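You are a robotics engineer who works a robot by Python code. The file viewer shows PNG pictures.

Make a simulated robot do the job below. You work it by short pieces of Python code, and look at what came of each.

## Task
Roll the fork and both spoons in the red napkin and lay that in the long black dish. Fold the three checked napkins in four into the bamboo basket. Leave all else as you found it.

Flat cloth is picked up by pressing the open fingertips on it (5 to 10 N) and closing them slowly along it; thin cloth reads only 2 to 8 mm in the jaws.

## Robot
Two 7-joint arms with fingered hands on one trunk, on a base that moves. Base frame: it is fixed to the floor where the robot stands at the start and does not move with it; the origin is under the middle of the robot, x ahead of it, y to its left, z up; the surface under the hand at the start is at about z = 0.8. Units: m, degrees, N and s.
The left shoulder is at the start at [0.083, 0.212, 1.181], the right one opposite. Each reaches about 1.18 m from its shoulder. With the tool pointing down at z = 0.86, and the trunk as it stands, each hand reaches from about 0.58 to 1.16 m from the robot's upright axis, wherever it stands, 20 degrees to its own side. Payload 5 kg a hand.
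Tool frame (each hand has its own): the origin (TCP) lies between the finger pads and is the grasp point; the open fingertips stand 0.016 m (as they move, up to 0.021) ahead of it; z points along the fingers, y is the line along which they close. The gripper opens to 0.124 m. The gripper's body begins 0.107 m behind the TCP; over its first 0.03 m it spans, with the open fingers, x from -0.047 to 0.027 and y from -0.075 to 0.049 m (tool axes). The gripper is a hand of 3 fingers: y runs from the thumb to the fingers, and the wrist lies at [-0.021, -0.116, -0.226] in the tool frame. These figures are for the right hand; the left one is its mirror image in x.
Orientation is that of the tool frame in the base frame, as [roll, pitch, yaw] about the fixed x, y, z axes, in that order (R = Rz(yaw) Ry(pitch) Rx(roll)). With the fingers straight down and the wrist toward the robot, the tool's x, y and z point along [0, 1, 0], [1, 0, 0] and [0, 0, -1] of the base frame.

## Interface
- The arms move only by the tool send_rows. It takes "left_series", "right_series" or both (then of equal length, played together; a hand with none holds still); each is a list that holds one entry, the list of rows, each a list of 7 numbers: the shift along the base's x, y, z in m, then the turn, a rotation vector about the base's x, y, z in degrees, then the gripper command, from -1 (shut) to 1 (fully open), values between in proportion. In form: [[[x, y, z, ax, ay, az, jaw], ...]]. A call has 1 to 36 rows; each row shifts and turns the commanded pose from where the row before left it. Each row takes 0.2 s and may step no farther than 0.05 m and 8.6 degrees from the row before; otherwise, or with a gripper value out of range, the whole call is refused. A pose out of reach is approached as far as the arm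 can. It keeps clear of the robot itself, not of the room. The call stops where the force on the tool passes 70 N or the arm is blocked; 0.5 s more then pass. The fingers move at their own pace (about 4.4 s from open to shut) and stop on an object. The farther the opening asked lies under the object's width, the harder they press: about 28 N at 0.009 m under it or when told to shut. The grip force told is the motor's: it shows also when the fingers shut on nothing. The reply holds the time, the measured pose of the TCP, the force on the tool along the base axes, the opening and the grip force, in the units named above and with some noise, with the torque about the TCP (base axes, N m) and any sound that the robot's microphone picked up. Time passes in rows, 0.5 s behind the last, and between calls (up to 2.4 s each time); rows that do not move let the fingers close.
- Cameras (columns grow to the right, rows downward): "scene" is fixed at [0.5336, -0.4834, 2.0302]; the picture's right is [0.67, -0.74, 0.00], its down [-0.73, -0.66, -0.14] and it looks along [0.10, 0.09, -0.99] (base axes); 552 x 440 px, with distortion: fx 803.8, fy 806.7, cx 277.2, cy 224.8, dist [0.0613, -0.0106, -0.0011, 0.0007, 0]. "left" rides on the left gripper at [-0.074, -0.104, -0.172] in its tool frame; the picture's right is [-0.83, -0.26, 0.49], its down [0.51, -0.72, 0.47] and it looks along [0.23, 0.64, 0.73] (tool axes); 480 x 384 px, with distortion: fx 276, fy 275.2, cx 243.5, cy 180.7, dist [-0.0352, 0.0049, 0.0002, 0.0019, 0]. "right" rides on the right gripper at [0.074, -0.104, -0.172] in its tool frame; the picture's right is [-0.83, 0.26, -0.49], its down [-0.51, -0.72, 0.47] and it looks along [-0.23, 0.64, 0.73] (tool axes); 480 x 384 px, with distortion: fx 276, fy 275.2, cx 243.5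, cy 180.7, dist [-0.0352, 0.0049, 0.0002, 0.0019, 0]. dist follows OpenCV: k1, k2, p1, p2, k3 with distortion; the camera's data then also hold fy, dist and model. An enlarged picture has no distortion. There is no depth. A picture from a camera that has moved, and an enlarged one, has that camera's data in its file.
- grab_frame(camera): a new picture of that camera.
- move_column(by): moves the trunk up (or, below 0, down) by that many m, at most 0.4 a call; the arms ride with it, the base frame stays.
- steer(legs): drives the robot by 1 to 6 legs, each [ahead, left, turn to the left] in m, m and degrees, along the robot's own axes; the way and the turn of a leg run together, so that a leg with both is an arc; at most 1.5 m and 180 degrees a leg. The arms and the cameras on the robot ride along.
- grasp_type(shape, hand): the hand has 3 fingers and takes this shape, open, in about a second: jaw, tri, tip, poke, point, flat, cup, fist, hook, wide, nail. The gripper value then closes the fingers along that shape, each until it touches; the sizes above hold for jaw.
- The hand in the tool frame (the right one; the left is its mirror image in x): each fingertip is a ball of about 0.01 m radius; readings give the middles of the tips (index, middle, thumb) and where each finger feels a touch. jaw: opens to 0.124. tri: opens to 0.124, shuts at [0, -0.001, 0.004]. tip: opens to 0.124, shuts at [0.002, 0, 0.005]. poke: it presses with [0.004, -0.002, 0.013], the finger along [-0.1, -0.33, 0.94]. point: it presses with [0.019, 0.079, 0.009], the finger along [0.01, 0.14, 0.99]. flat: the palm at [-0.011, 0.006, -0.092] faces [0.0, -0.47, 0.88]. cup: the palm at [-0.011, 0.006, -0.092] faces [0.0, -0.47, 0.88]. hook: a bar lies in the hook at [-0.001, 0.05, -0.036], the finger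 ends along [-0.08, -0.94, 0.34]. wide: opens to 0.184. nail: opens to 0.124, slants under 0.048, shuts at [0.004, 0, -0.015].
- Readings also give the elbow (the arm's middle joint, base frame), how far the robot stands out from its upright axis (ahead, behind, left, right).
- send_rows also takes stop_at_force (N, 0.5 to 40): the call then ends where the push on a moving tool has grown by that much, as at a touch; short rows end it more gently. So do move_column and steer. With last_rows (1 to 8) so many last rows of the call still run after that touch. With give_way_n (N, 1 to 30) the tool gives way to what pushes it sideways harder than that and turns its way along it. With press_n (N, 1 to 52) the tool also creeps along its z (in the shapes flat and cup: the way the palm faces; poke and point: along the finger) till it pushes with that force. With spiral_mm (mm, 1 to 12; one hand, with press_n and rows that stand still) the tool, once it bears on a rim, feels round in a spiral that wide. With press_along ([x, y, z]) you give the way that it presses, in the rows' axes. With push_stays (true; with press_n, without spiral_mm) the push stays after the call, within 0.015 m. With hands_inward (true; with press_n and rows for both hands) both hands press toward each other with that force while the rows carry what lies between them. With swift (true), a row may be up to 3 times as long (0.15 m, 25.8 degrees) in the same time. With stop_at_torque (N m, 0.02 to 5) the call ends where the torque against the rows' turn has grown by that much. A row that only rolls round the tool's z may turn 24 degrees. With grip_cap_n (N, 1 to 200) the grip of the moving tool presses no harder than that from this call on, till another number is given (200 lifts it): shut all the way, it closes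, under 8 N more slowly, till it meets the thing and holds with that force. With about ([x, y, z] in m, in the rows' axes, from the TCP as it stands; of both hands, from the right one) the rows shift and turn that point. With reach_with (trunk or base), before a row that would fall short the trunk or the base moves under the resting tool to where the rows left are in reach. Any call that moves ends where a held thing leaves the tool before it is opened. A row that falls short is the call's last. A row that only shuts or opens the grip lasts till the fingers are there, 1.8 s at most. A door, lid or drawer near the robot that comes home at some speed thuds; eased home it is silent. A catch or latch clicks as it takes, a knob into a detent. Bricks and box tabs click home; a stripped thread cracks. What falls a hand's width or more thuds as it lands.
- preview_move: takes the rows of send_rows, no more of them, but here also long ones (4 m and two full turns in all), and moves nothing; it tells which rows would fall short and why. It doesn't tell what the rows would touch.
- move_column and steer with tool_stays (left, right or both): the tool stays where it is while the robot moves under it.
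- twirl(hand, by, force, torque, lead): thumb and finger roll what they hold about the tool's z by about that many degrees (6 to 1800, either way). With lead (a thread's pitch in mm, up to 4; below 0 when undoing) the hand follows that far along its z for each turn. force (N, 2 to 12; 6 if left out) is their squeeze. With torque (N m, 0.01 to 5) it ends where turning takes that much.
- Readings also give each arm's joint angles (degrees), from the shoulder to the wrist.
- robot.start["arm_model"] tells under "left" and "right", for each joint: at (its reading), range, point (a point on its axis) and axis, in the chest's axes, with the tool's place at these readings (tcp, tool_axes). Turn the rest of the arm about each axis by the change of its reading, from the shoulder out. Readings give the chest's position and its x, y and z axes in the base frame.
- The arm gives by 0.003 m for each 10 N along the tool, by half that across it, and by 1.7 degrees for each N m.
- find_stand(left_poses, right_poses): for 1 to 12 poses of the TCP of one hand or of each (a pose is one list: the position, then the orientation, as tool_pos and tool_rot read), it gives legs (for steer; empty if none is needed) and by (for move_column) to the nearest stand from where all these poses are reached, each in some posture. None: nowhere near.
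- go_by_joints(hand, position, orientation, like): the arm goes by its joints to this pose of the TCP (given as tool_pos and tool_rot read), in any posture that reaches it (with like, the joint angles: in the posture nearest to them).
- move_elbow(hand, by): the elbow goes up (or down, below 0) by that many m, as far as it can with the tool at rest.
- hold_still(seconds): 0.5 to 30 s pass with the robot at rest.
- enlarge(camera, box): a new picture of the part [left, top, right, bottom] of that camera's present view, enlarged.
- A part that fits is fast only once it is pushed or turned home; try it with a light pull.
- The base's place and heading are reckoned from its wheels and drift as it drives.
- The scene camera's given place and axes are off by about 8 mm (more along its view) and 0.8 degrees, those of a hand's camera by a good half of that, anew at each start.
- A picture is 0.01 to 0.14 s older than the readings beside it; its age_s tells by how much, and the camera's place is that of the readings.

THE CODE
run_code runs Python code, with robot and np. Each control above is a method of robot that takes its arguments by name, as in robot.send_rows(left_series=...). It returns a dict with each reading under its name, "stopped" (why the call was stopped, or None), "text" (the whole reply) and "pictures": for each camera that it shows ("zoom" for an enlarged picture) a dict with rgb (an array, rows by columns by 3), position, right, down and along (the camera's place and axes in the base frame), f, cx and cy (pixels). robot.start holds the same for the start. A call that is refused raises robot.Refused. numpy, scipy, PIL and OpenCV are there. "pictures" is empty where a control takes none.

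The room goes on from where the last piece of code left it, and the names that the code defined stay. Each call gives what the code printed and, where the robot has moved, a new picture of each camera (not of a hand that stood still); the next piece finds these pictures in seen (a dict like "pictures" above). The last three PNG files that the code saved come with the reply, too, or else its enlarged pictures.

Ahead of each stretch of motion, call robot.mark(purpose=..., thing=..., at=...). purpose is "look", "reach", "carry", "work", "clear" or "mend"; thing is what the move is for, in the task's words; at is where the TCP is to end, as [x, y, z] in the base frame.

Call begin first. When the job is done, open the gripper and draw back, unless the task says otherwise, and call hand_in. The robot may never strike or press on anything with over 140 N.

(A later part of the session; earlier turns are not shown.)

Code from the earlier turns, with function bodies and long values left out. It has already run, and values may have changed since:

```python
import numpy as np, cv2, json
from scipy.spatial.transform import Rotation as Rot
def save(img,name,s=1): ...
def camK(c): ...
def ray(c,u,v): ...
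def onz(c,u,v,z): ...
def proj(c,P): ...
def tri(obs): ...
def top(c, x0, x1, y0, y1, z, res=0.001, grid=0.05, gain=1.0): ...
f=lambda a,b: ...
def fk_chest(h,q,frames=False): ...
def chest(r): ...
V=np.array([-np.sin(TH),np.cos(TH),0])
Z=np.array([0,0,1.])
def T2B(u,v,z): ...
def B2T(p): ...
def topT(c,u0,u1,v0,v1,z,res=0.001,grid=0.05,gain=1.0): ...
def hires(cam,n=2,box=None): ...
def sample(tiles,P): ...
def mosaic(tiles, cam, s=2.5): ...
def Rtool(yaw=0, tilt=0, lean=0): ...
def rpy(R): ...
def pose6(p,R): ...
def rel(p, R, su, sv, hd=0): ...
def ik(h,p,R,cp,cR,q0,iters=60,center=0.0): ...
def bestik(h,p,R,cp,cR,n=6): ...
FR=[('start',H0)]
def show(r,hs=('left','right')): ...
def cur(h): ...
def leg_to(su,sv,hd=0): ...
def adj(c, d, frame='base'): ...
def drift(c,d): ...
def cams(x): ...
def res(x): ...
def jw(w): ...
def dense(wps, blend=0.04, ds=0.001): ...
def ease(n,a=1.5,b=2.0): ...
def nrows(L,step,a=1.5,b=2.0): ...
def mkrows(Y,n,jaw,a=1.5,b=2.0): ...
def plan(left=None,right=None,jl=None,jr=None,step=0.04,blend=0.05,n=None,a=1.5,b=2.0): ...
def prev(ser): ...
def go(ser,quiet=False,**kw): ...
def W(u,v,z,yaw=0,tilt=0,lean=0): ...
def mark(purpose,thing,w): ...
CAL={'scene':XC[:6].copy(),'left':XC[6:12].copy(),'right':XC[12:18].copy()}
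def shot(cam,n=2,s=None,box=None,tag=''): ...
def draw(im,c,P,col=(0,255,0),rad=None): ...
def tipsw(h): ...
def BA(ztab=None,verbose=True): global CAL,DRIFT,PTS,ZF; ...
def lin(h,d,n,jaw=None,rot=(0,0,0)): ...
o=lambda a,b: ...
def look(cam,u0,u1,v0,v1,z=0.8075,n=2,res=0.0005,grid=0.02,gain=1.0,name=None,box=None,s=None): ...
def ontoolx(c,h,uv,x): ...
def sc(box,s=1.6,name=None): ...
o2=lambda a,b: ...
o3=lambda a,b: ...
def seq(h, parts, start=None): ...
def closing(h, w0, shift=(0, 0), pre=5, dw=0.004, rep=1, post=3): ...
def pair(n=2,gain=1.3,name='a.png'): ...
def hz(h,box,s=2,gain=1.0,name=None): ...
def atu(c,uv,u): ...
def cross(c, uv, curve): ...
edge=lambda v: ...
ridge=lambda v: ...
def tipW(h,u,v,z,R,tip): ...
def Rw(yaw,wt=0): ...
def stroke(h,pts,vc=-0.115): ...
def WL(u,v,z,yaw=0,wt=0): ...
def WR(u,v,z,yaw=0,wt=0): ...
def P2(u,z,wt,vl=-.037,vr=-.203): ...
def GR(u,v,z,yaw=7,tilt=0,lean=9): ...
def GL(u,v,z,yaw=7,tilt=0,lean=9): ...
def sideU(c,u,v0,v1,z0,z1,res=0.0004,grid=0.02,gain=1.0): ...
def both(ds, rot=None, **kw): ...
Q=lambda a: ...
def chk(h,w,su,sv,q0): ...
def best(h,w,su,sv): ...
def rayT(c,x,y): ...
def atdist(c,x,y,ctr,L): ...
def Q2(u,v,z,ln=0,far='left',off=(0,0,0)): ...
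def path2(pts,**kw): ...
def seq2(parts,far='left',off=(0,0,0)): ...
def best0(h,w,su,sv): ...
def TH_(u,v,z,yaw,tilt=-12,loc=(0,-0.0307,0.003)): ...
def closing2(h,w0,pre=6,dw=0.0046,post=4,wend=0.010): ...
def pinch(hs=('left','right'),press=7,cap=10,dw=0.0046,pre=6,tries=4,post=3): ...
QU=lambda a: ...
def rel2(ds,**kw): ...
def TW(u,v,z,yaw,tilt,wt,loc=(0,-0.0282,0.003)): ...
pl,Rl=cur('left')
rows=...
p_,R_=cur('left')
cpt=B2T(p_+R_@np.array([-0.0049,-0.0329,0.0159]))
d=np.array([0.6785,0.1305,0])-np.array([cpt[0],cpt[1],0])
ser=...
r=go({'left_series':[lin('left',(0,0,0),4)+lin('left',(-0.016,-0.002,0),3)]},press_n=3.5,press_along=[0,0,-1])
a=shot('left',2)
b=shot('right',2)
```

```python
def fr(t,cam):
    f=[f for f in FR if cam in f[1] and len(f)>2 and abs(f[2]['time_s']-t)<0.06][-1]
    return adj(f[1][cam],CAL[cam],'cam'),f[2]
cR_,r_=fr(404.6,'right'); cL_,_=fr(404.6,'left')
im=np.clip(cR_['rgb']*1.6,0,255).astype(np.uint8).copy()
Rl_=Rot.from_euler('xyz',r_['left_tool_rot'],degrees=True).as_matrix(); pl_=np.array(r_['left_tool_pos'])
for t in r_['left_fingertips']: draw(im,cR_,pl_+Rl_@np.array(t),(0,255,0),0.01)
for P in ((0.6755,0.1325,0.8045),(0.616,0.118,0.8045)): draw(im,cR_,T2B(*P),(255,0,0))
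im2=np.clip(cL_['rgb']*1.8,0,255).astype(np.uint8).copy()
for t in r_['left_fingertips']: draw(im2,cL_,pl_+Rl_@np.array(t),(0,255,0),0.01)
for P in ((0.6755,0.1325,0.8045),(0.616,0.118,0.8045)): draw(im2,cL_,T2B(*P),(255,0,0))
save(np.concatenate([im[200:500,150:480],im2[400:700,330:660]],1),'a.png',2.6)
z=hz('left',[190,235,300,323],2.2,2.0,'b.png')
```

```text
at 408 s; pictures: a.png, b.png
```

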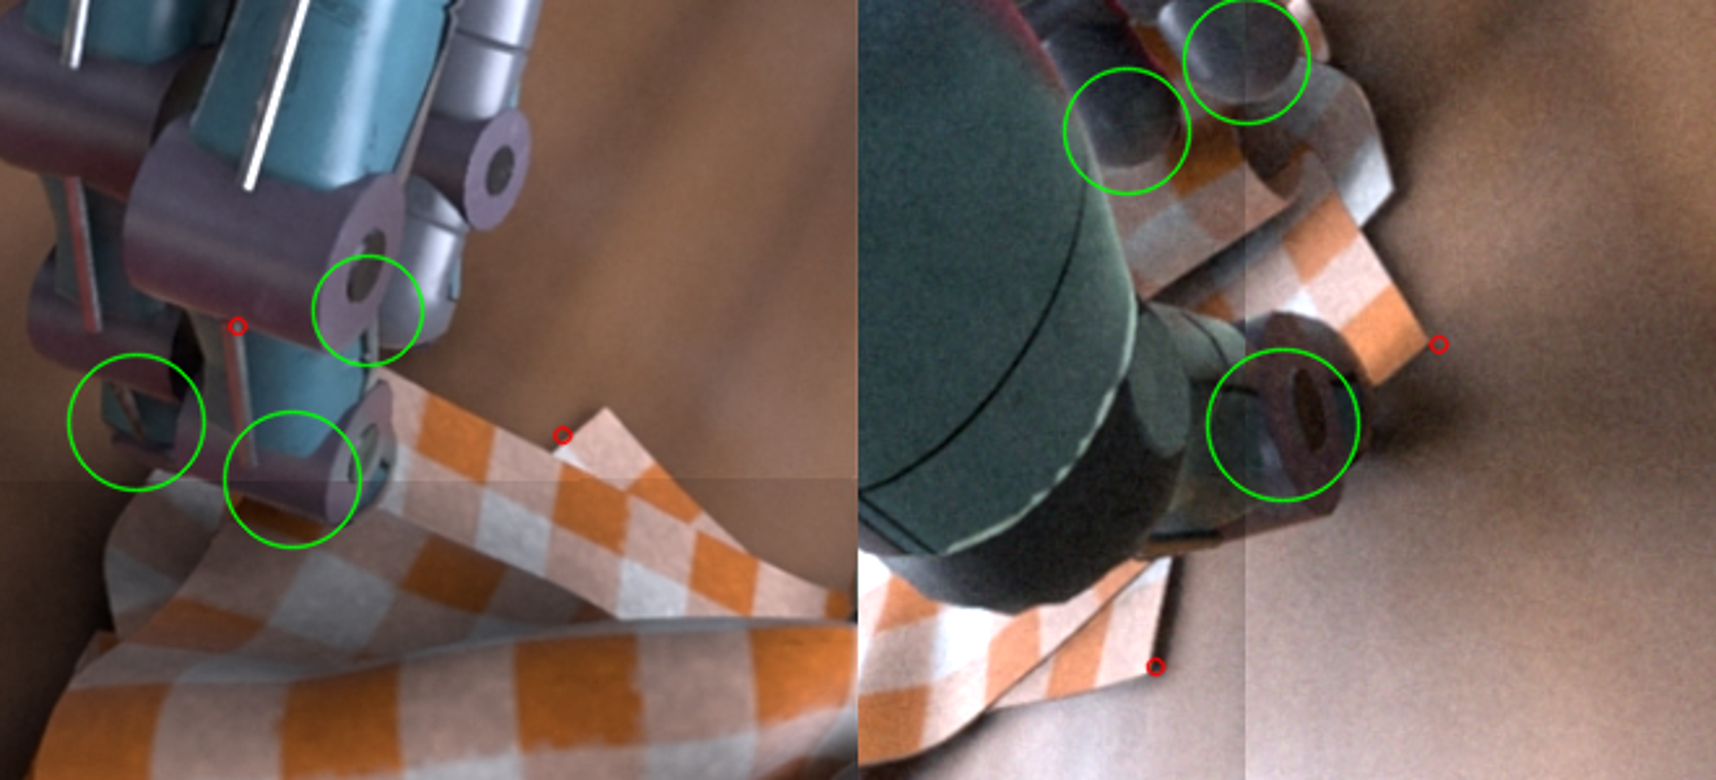

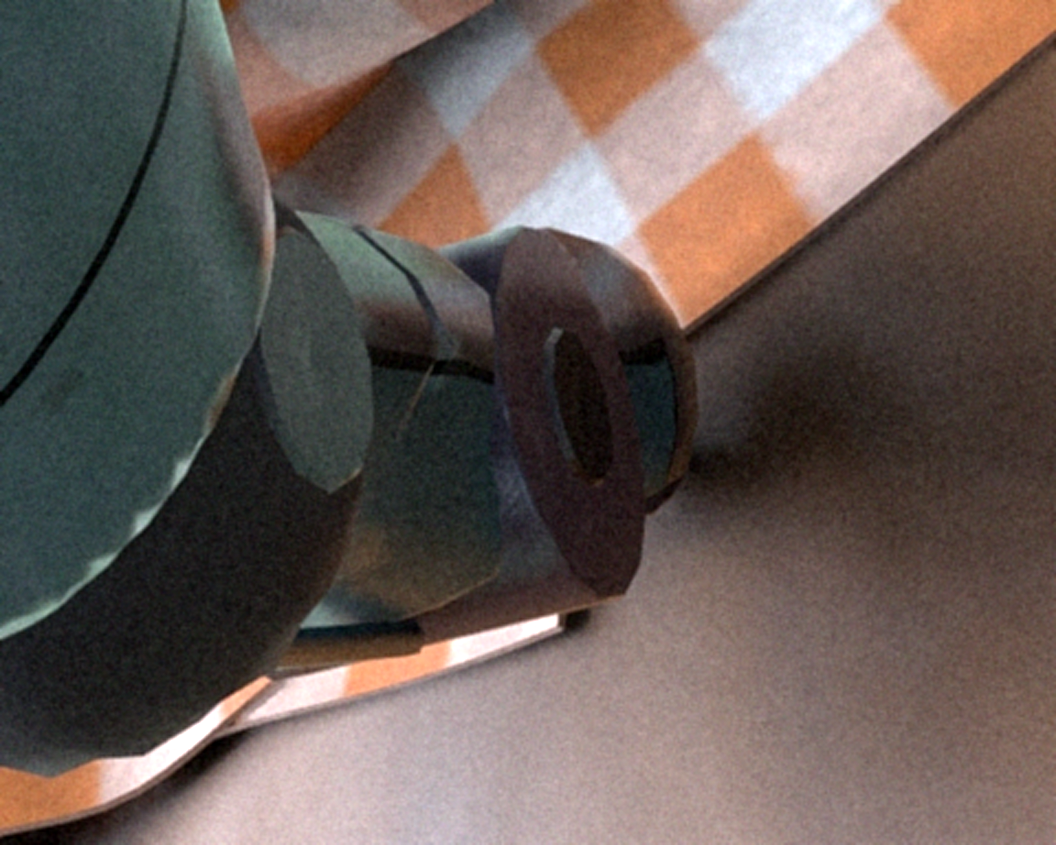

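```python
def IX(u,v,z,yaw,tilt,wt=0,loc=(-0.0088,0.0282,0.0048)):
    R=Rot.from_rotvec(V*np.radians(wt)).as_matrix()@Rtool(yaw,tilt); return (T2B(u,v,z)-R@np.array(loc),R)
p_,R_=cur('left')
for yaw,tilt in ((-90,3),(-80,3),(-100,3),(-70,3)):
    ser=plan([(p_+T2B(0,0.008,0.014),R_),IX(0.672,0.126,0.84,yaw,0,-3),IX(0.682,0.1265,0.8165,yaw,tilt)],step=0.022,blend=0.015)
    print(yaw); r=prev(ser)
```

```text
-90
preview [11] every row is in reach
left fingertips at the last pose, as now bent (base frame): [[0.686, -0.106, 0.815], [0.708, -0.114, 0.815], [0.713, -0.058, 0.819]]
-80
preview [12] every row is in reach
left fingertips at the last pose, as now bent (base frame): [[0.686, -0.106, 0.815], [0.709, -0.109, 0.815], [0.703, -0.053, 0.82]]
-100
preview [11] every row is in reach
left fingertips at the last pose, as now bent (base frame): [[0.686, -0.106, 0.814], [0.706, -0.117, 0.814], [0.721, -0.063, 0.819]]
-70
preview [13] every row is in reach
left fingertips at the last pose, as now bent (base frame): [[0.686, -0.106, 0.815], [0.709, -0.105, 0.815], [0.694, -0.051, 0.819]]
at 408 s; pictures: scene
```

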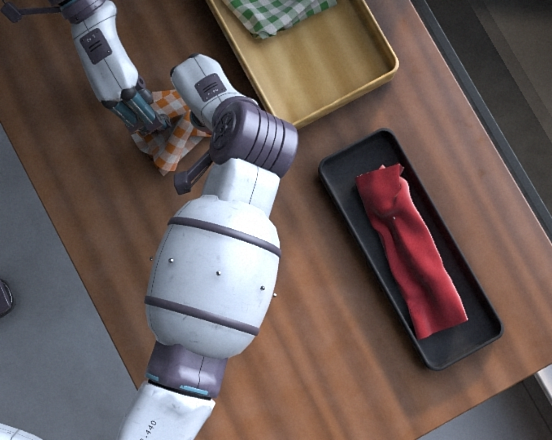

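```python
ser=plan([(p_+T2B(0,0.008,0.014),R_),IX(0.672,0.127,0.838,-95,0,-3),IX(0.6825,0.1275,0.8175,-95,3)],step=0.022,blend=0.015)
r=go(ser)
print([B2T(t).round(4) for t in tipsw('left')], B2T(r['right_force']).round(1))
r=go({'left_series':[lin('left',(0,0,0),4)+lin('left',(-0.018,0.004,0),4)]},press_n=5,press_along=[0,0,-1])
print([B2T(t).round(4) for t in tipsw('left')])
a=shot('left',2); b=shot('right',2)
save(np.clip(np.concatenate([a['rgb'],b['rgb']],1)*1.4,0,255),'a.png')
```

```text
t 411.3 stopped: None base [0.1076, 0.1889, -19.2] chest [0.1687, 0.1653, 1.1929]
  left T [0.6933 0.1546 0.8224] yaw -94.7 z [ 0.    0.05 -1.  ] F [-0.2 -0.1  0.1] w 0.0333 gf 0.1 q [ 94  31 -70 102  85 -70 -32] el [0.51 0.64 1.  ]
  | left joints allow a turn about the tool's z of: [100.0, -180.0]
  wall 8 s
[array([0.683, 0.128, 0.816]), array([0.7062, 0.1262, 0.8159]), array([0.696 , 0.1831, 0.8202])] [ 0.2 -0.  -0.1]
t 413.4 stopped: None base [0.1076, 0.1889, -19.2] chest [0.1685, 0.1655, 1.1931]
  left T [0.6749 0.1579 0.8188] yaw -94.7 z [ 0.    0.05 -1.  ] F [ 1.3 -0.2  5.5] w 0.0339 gf 0.0 q [ 93  32 -70 104  84 -69 -30] el [0.5  0.65 0.99]
  | left_touch: [[-0.0128, 0.0282, 0.0159], -, -]
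  | left joints allow a turn about the tool's z of: [90.0, -170.0]
  wall 7 s
[array([0.6645, 0.1314, 0.8125]), array([0.6878, 0.1295, 0.8124]), array([0.6775, 0.1865, 0.8164])]
at 413 s; pictures: scene, left, a.png
```

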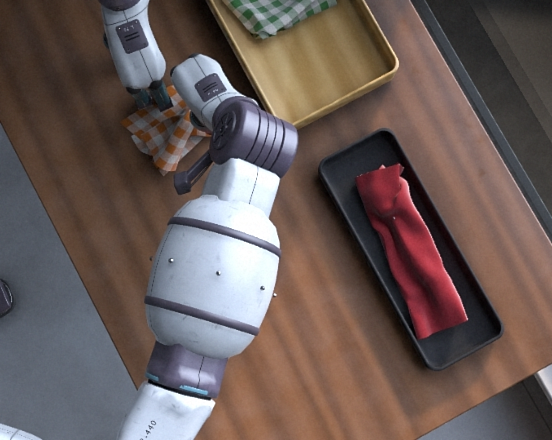

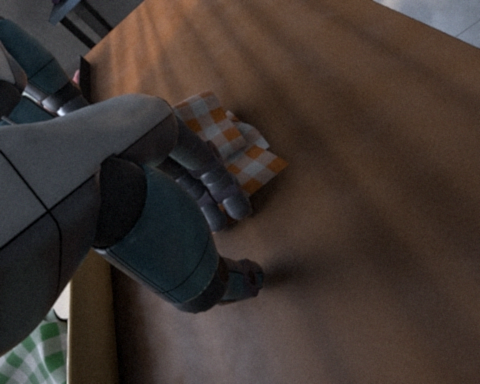

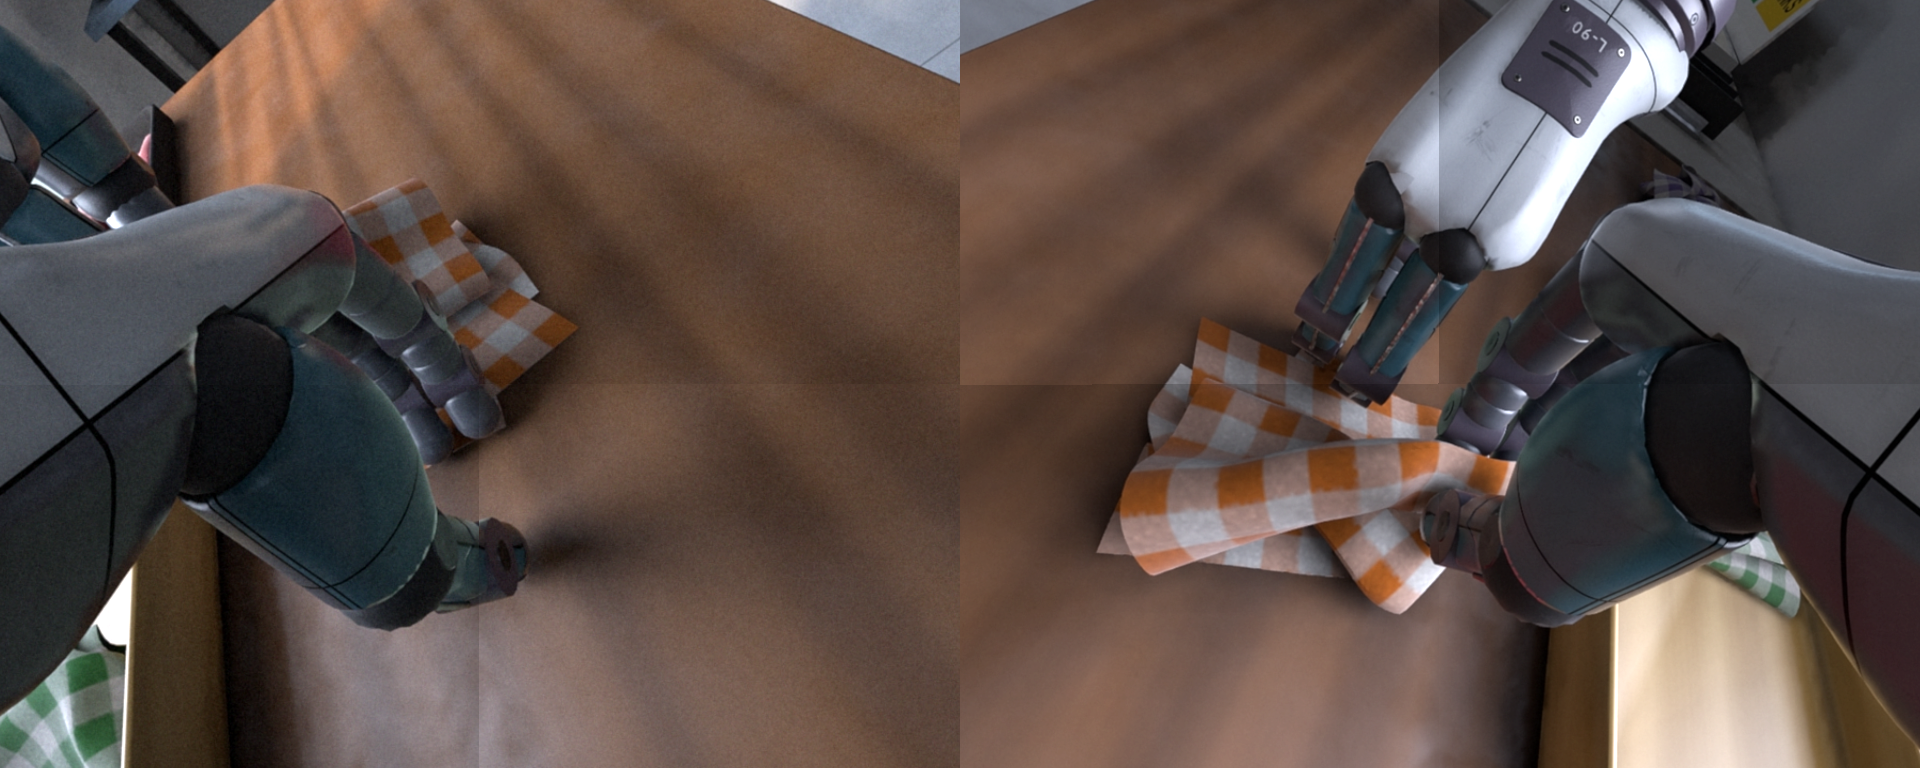

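```python
r=go({'left_series':[lin('left',(-0.036,0.003,0),7)]},press_n=5,press_along=[0,0,-1])
print([B2T(t).round(4) for t in tipsw('left')])
a=shot('left',2); b=shot('right',2)
save(np.clip(np.concatenate([a['rgb'],b['rgb']],1)*1.4,0,255),'a.png')
save(np.concatenate([topT(a,0.56,0.82,-0.04,0.20,0.8055,res=0.0003,grid=0.02,gain=1.6),topT(b,0.56,0.82,-0.04,0.20,0.809,res=0.0003,grid=0.02,gain=1.6)],1),'b.png')
```

```text
t 415.2 stopped: None base [0.1076, 0.1889, -19.2] chest [0.1684, 0.1657, 1.193]
  left T [0.6388 0.1616 0.819 ] yaw -94.7 z [ 0.    0.05 -1.  ] F [ 1.2 -0.   4.4] w 0.0336 gf 0.1 q [ 92  34 -70 110  82 -69 -26] el [0.49 0.66 0.99]
  | left_touch: [[-0.0149, 0.0279, 0.0169], -, -]
  | left joints allow a turn about the tool's z of: [90.0, -110.0]
  wall 7 s
[array([0.6285, 0.135 , 0.8127]), array([0.6517, 0.1332, 0.8126]), array([0.6415, 0.1901, 0.8166])]
at 415 s; pictures: scene, left, a.png, b.png
```

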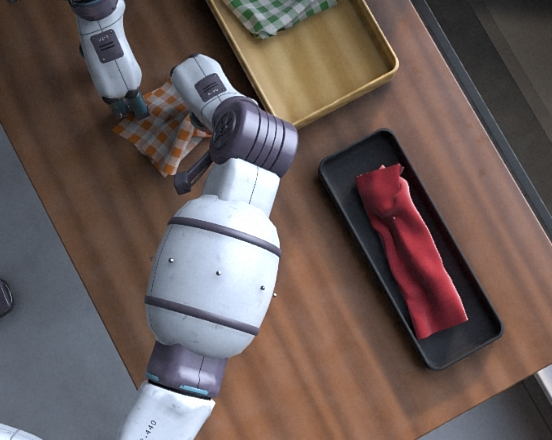

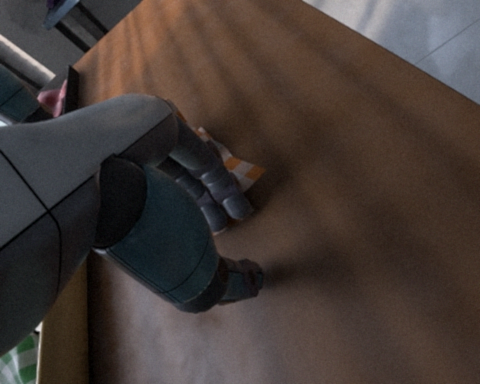

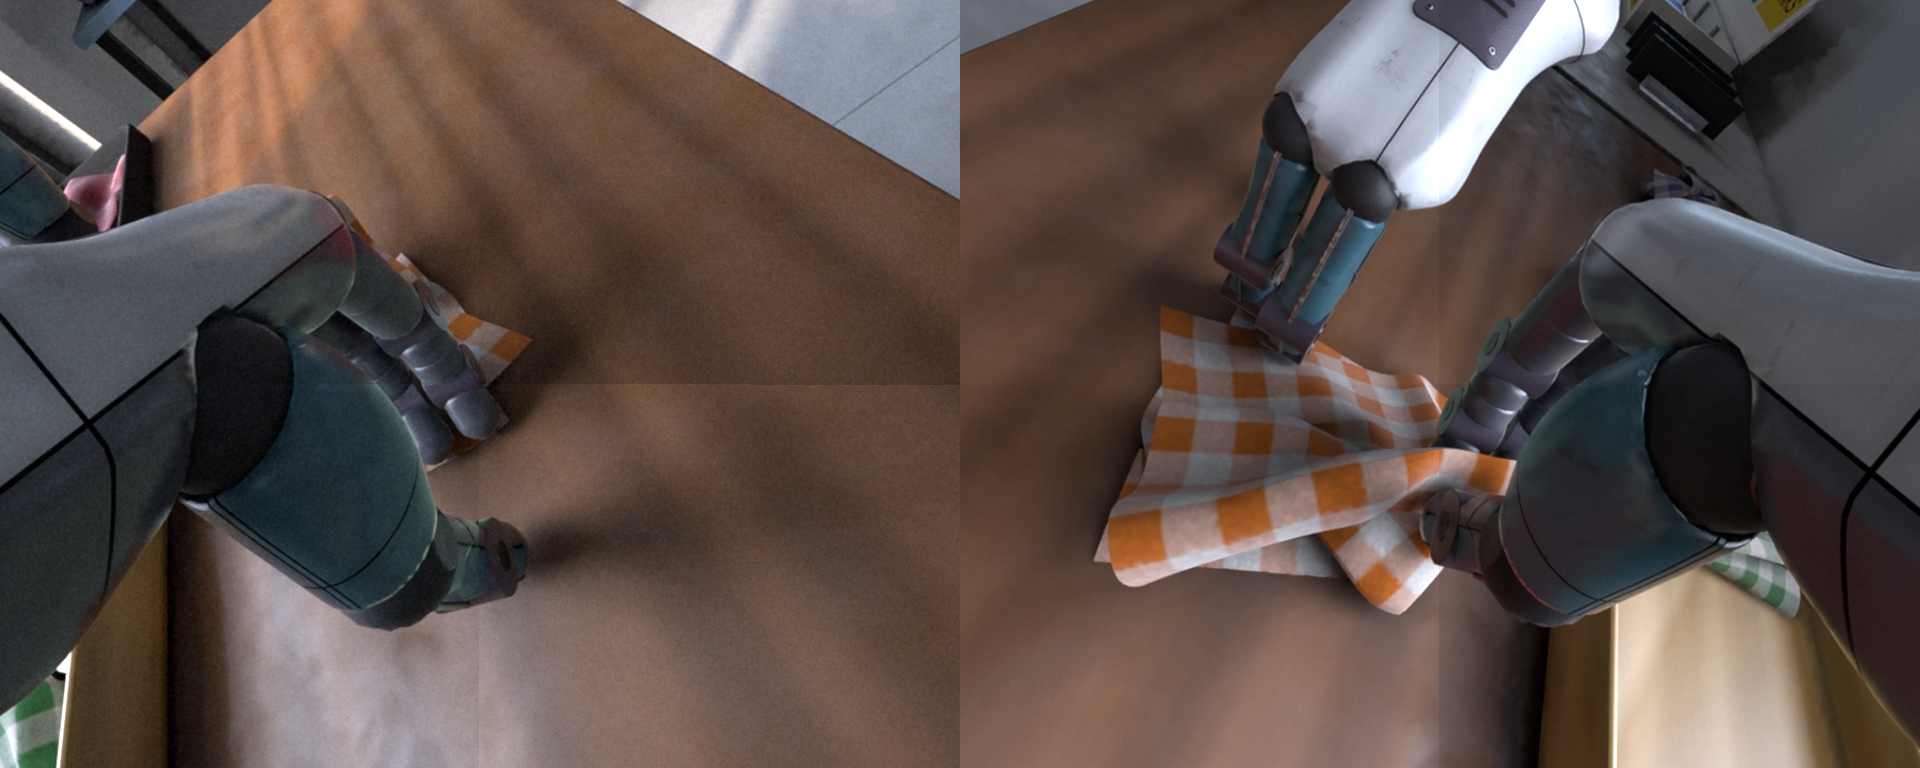

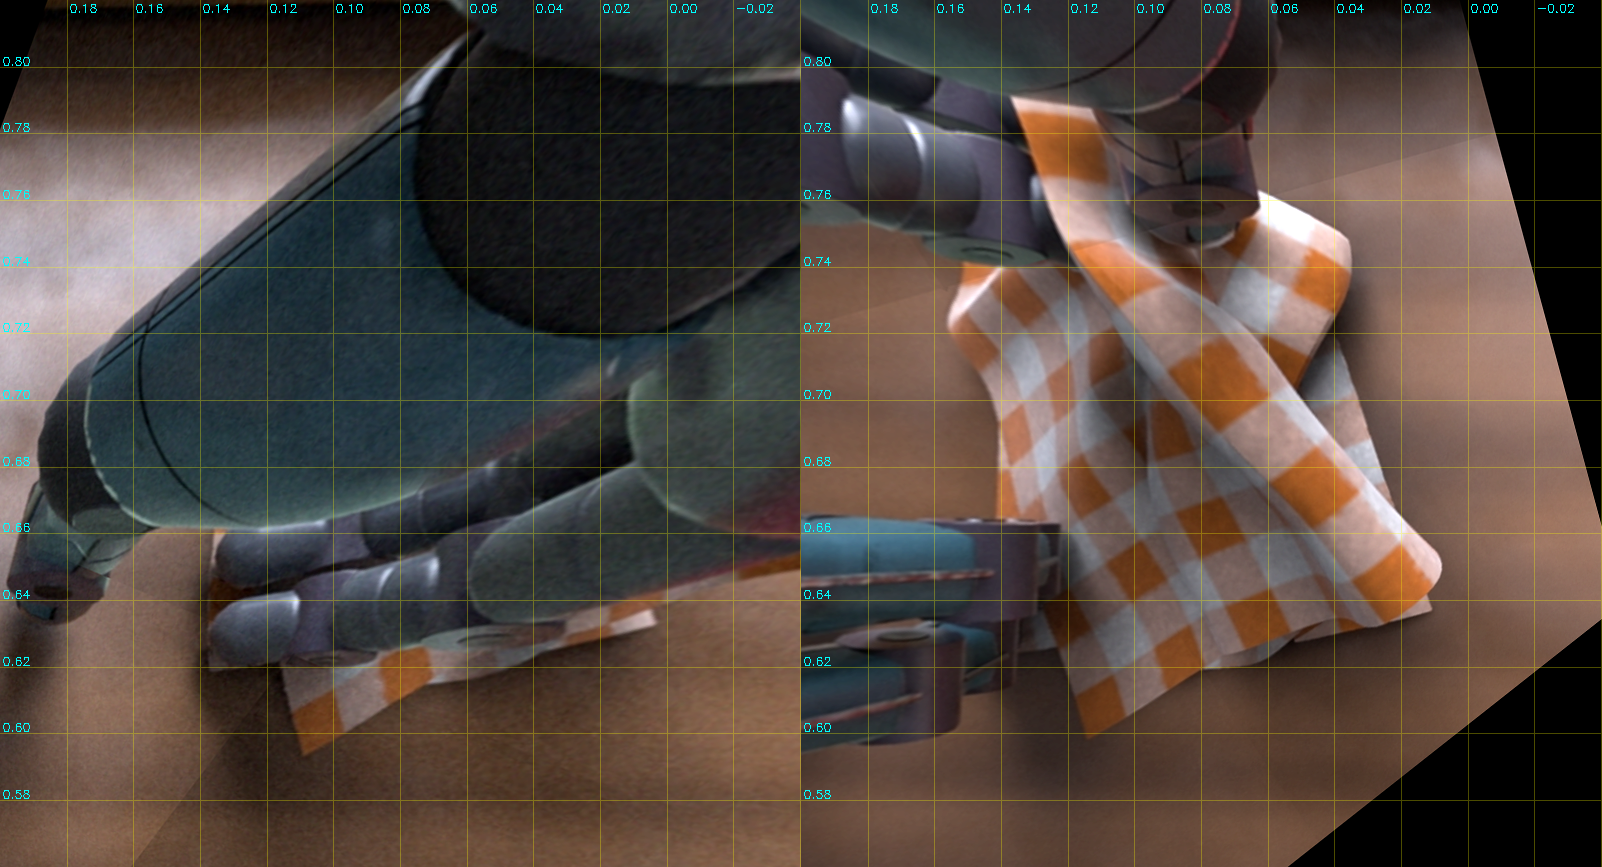

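```python
r=go({'left_series':[lin('left',(-0.011,-0.002,0),3)]},press_n=5,press_along=[0,0,-1])
p_,R_=cur('left')
ser=plan([(p_+T2B(0,0.003,0.03),R_),W(0.64,0.085,0.895,-75,-5)],jl=jw(0.05),step=0.025,blend=0.03)
r=prev(ser)
if 'every row is in reach' in r['text']:
    r=go(ser)
    a=shot('left',2); b=shot('right',2)
    save(np.clip(np.concatenate([a['rgb'],b['rgb']],1)*1.4,0,255),'a.png')
    z=sc([100,60,230,190],2.0,'b.png')
```

```text
t 416.6 stopped: None base [0.1076, 0.1889, -19.2] chest [0.1685, 0.1656, 1.193]
  left T [0.6286 0.1595 0.8187] yaw -94.7 z [ 0.    0.05 -1.  ] F [ 1.5 -0.2  5. ] w 0.0346 gf 0.1 q [ 91  34 -71 112  82 -69 -25] el [0.49 0.67 0.99]
  | left_touch: [[-0.0142, 0.0281, 0.0153], -, -]
  | left joints allow a turn about the tool's z of: [90.0, -170.0]
  wall 7 s
preview [8] every row is in reach
left fingertips at the last pose, as now bent (base frame): [[0.62, -0.159, 0.89], [0.644, -0.161, 0.89], [0.634, -0.104, 0.887]]
t 418.6 stopped: None base [0.1076, 0.1889, -19.2] chest [0.1686, 0.1654, 1.1934]
  left T [0.6392 0.0851 0.8937] yaw -75.0 z [ 0.02 -0.08 -1.  ] F [-0.2  0.3  0. ] w 0.0496 gf 0.1 q [ 93  29 -67 116  68 -66   4] el [0.51 0.63 0.99]
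  | left joints allow a turn about the tool's z of: [190.0, -150.0]
  wall 7 s
at 419 s; pictures: scene, left, a.png, b.png
```

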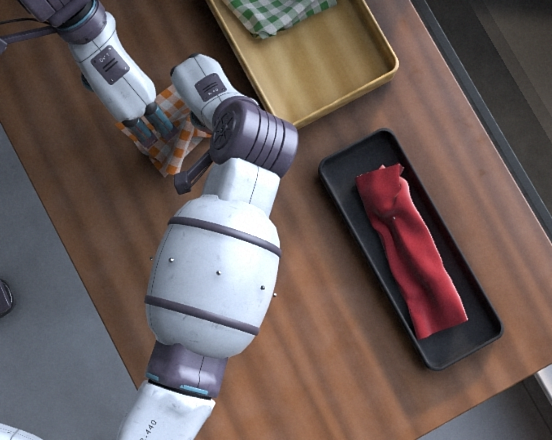

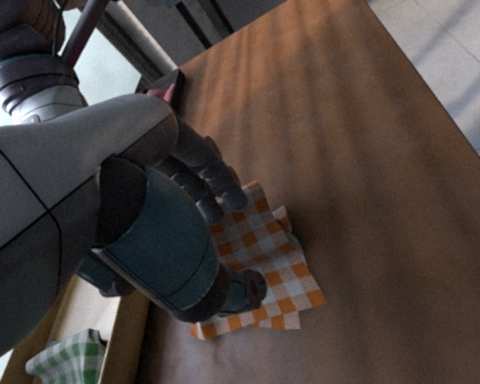

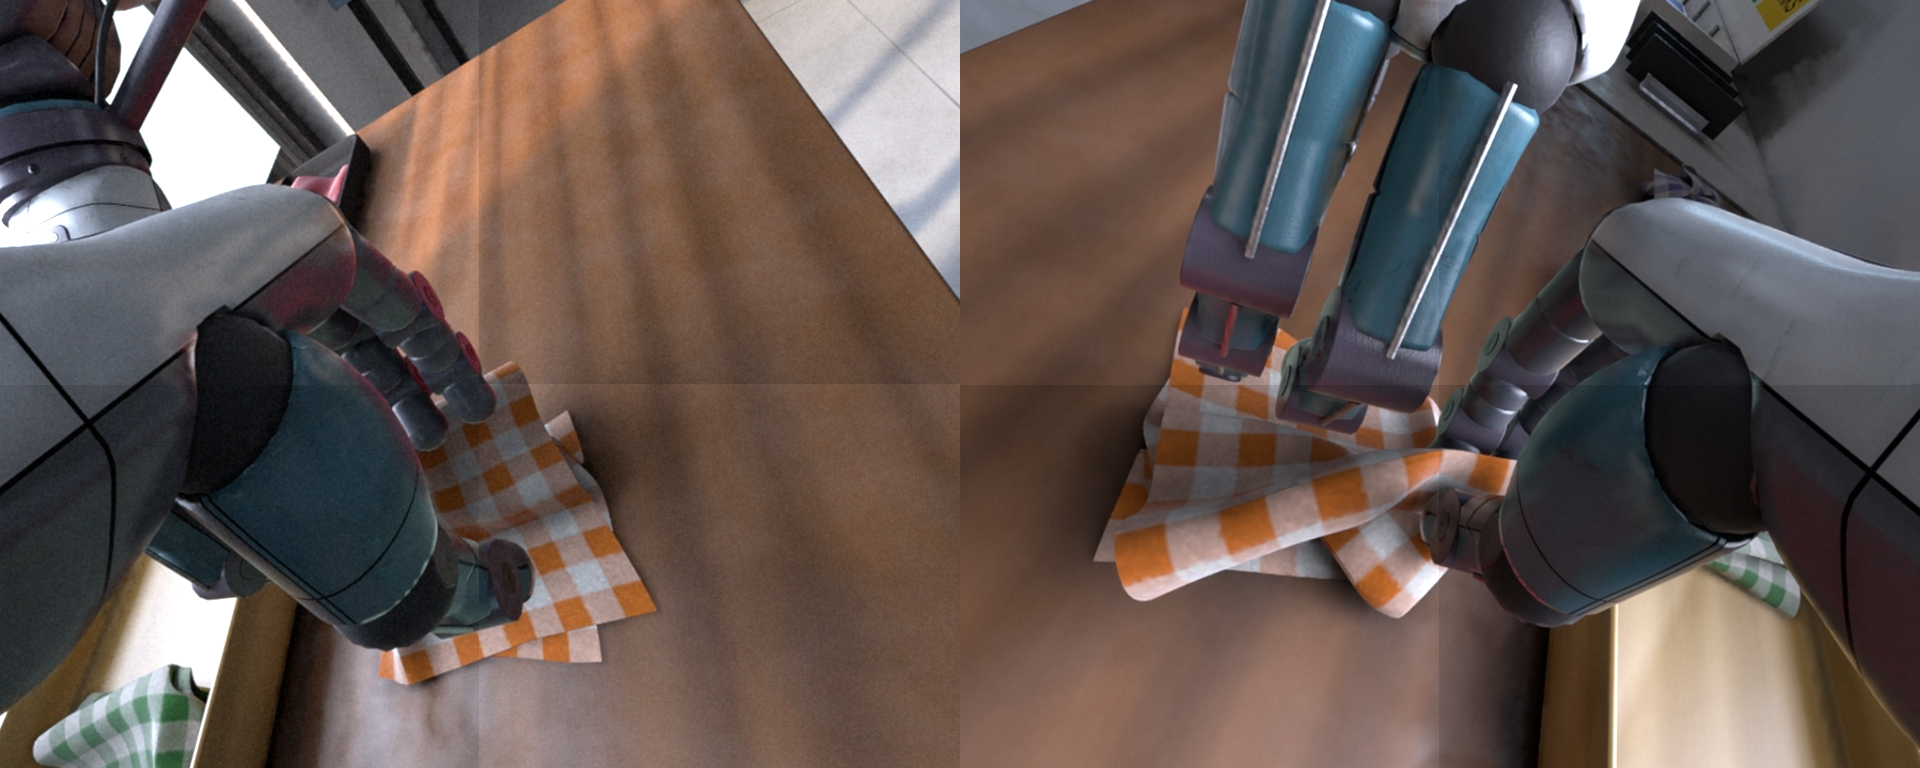

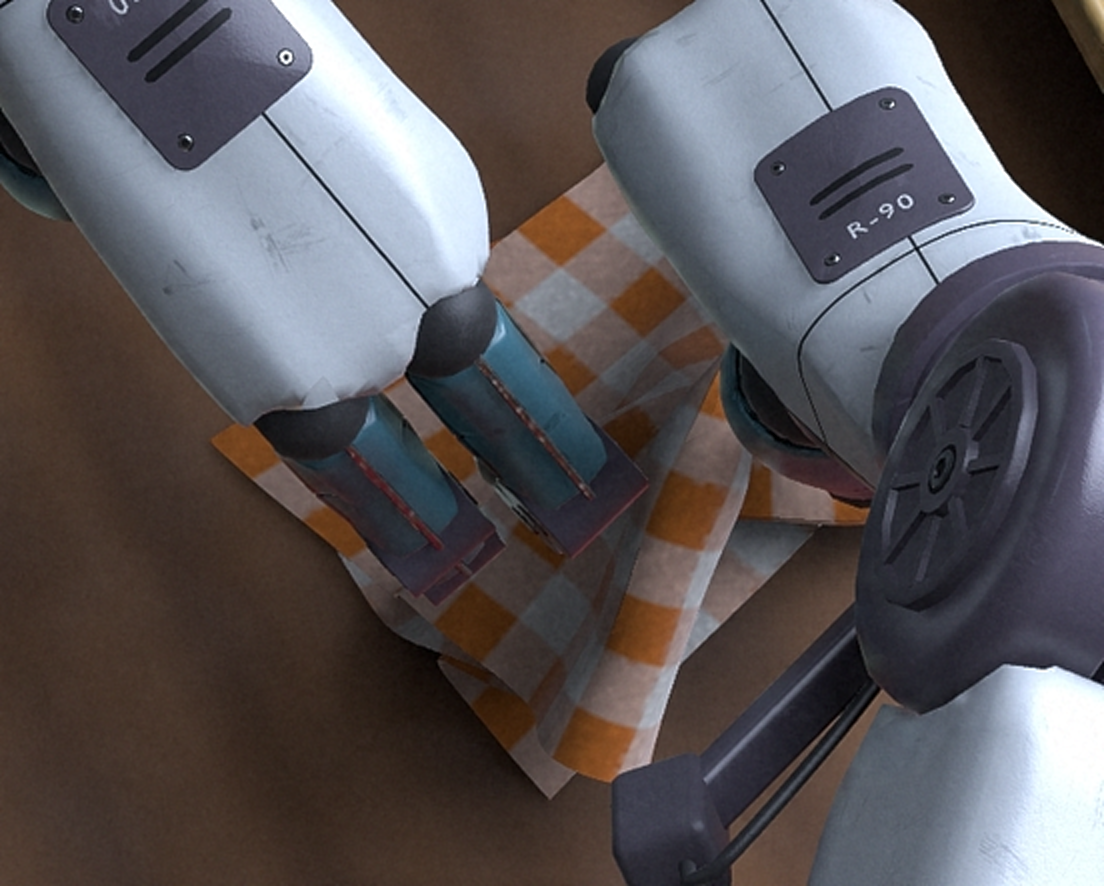

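```python
for nm,(x,y) in dict(TL=(656,610),BL=(601,662),TR=(568,411),foldL=(380,676)).items(): print(nm,B2T(onz(a,x,y,0.8055)).round(4))
print('TR right cam',B2T(onz(b,1093-960,560,0.808)).round(4),'scene',B2T(onz(z,551,798,0.808)).round(4),'TL scene',B2T(onz(z,212,441,0.808)).round(4))
zr=hz('right',[55,190,275,330],2.4,1.5,'a.png')
for nm,o in dict(nearend=[(b,1116-960,545),(z,556,752)],tip=[(b,1140-960,598),(z,610,778)],o2a=[(b,1222-960,508),(z,612,612)],o2b=[(b,1240-960,556),(z,665,668)],o3=[(b,1322-960,490),(z,650,500)]).items():
    X,e=tri(o); print(nm,B2T(X).round(4),np.round(e,4))
```

```text
TL [0.6015 0.1141 0.8055]
BL [0.6281 0.1315 0.8055]
TR [0.6319 0.0053 0.8055]
foldL [0.7472 0.1287 0.8055]
TR right cam [0.637  0.0111 0.808 ] scene [0.6395 0.0052 0.808 ] TL scene [0.61   0.1141 0.808 ]
nearend [ 0.6474 -0.0065  0.8973] [0.0008 0.0008]
tip [0.6533 0.0351 0.6691] [0.0019 0.0019]
o2a [0.6674 0.0238 0.8605] [0.0037 0.0037]
o2b [ 6.733e-01 -3.000e-04  8.986e-01] [0.0029 0.0029]
o3 [0.6887 0.0396 0.8678] [0.0011 0.0011]
at 419 s; pictures: a.png
```

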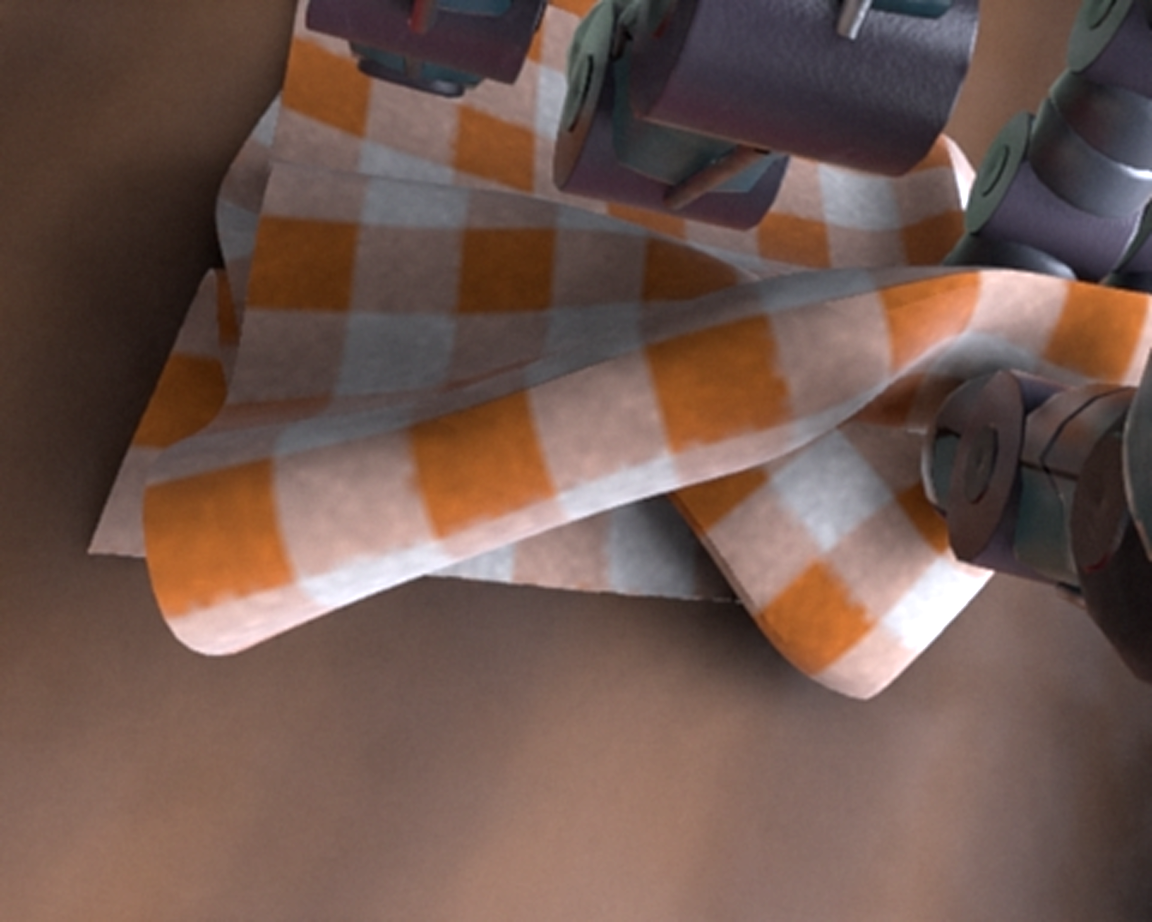

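```python
zl=hz('left',[200,165,330,269],2.4,2.0,'b.png')
for y_ in ((490,372),(515,362),(522,372)):
    for x_ in ((1116,538),(1122,577),(1142,599)):
        X,e=tri([(a,*y_),(b,x_[0]-960,x_[1])]); print(y_,x_,B2T(X).round(4),np.round(e,4))
```

```text
(490, 372) (1116, 538) [0.6467 0.0068 0.8625] [0.0032 0.0032]
(490, 372) (1122, 577) [6.521e-01 3.000e-04 8.545e-01] [0.0023 0.0023]
(490, 372) (1142, 599) [ 0.6574 -0.0029  0.8495] [0.0002 0.0002]
(515, 362) (1116, 538) [0.6406 0.0048 0.8579] [0.0033 0.0033]
(515, 362) (1122, 577) [ 0.6459 -0.0019  0.8497] [0.0045 0.0045]
(515, 362) (1142, 599) [ 0.651  -0.0052  0.8451] [0.0073 0.0073]
(522, 372) (1116, 538) [0.6401 0.0067 0.8511] [0.0032 0.0032]
(522, 372) (1122, 577) [ 6.457e-01 -2.000e-04  8.422e-01] [0.0044 0.0044]
(522, 372) (1142, 599) [ 0.6509 -0.0035  0.8372] [0.0073 0.0073]
at 419 s; pictures: b.png
```

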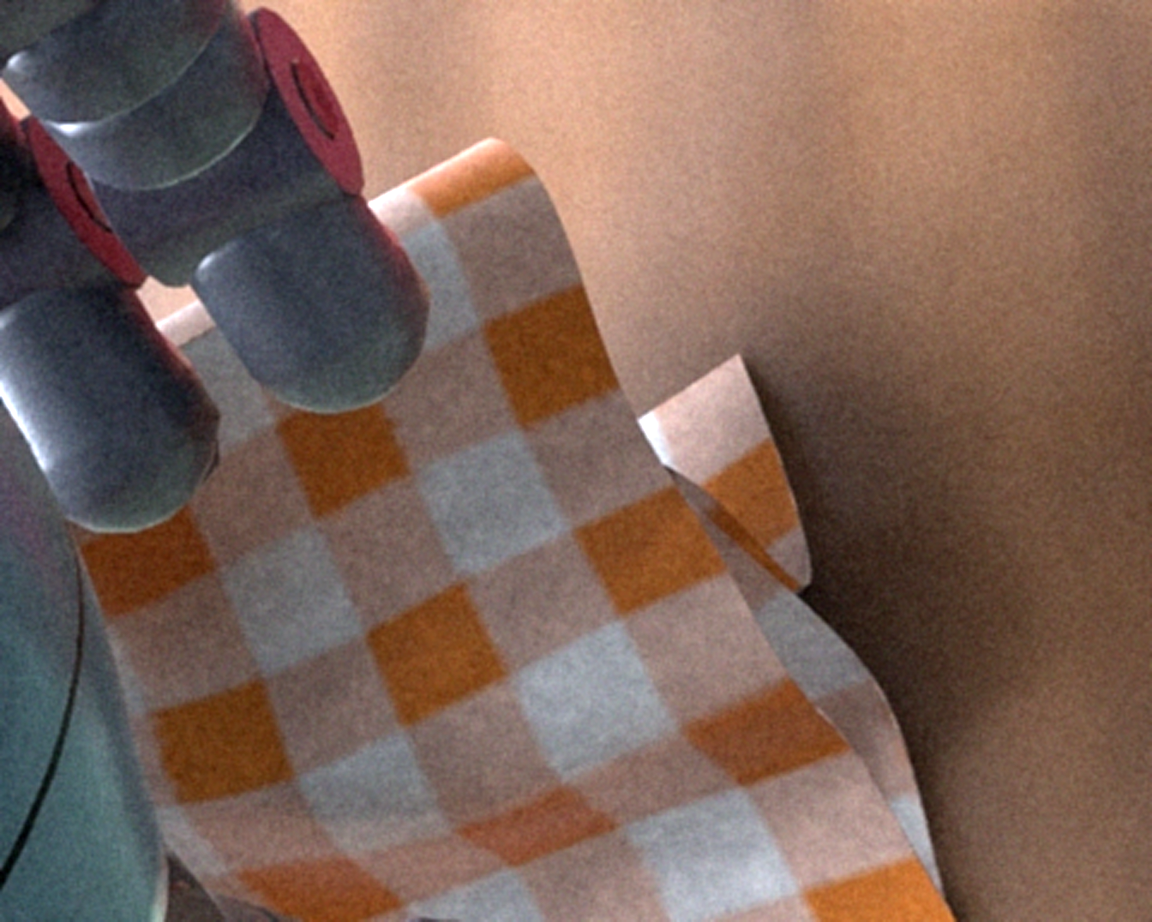

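```python
pr,Rr=cur('right')
Rz_=lambda a: Rot.from_rotvec(Z*np.radians(a)).as_matrix()
ser=plan([W(0.672,0.016,0.885,-64,14),W(0.6645,0.023,0.845,-64,16)],[(pr+T2B(0.002,0,0.002),Rz_(20)@Rr),(pr+T2B(0.003,0,0.003),Rz_(22)@Rr)],jl=jw(0.05),step=0.018,blend=0.02)
r=prev(ser)
if 'every row is in reach' in r['text']:
    r=go(ser)
    print([B2T(t).round(4) for t in tipsw('left')])
    a=shot('left',2); b=shot('right',2)
    save(np.clip(np.concatenate([a['rgb'],b['rgb']],1)*1.4,0,255),'a.png')
    zl=hz('left',[190,165,340,285],2.4,2.0,'b.png')
```

```text
preview [11, 11] every row is in reach
left fingertips at the last pose, as now bent (base frame): [[0.63, -0.232, 0.83], [0.654, -0.229, 0.83], [0.631, -0.164, 0.851]]
right fingertips at the last pose, as now bent (base frame): [[0.71, -0.176, 0.866], [0.734, -0.172, 0.868], [0.718, -0.196, 0.867]]
t 421.2 stopped: None base [0.1076, 0.1889, -19.2] chest [0.1688, 0.1656, 1.193]
  left T [0.6651 0.0233 0.8447] yaw -63.8 z [-0.12  0.24 -0.96] F [-0.3  0.1  0.5] w 0.0496 gf 0.2 q [100  14 -76 100  64 -81  18] el [0.56 0.51 1.02]
  right T [0.7397 0.0634 0.8701] yaw 111.5 z [-0.02  0.05 -1.  ] F [-0.1  0.1 -0.2] w 0.009 gf 9.9 q [106  47 -79  92 117 -76 -73] el [ 0.46 -0.33  1.1 ]
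  | left joints allow a turn about the tool's z of: [40.0, -100.0]
  | right joints allow a turn about the tool's z of: [80.0, -90.0]
  wall 9 s
[array([ 0.6716, -0.009 ,  0.8311]), array([0.694 , 0.0009, 0.8308]), array([0.6501, 0.055 , 0.8517])]
at 421 s; pictures: scene, right, left, a.png, b.png
```

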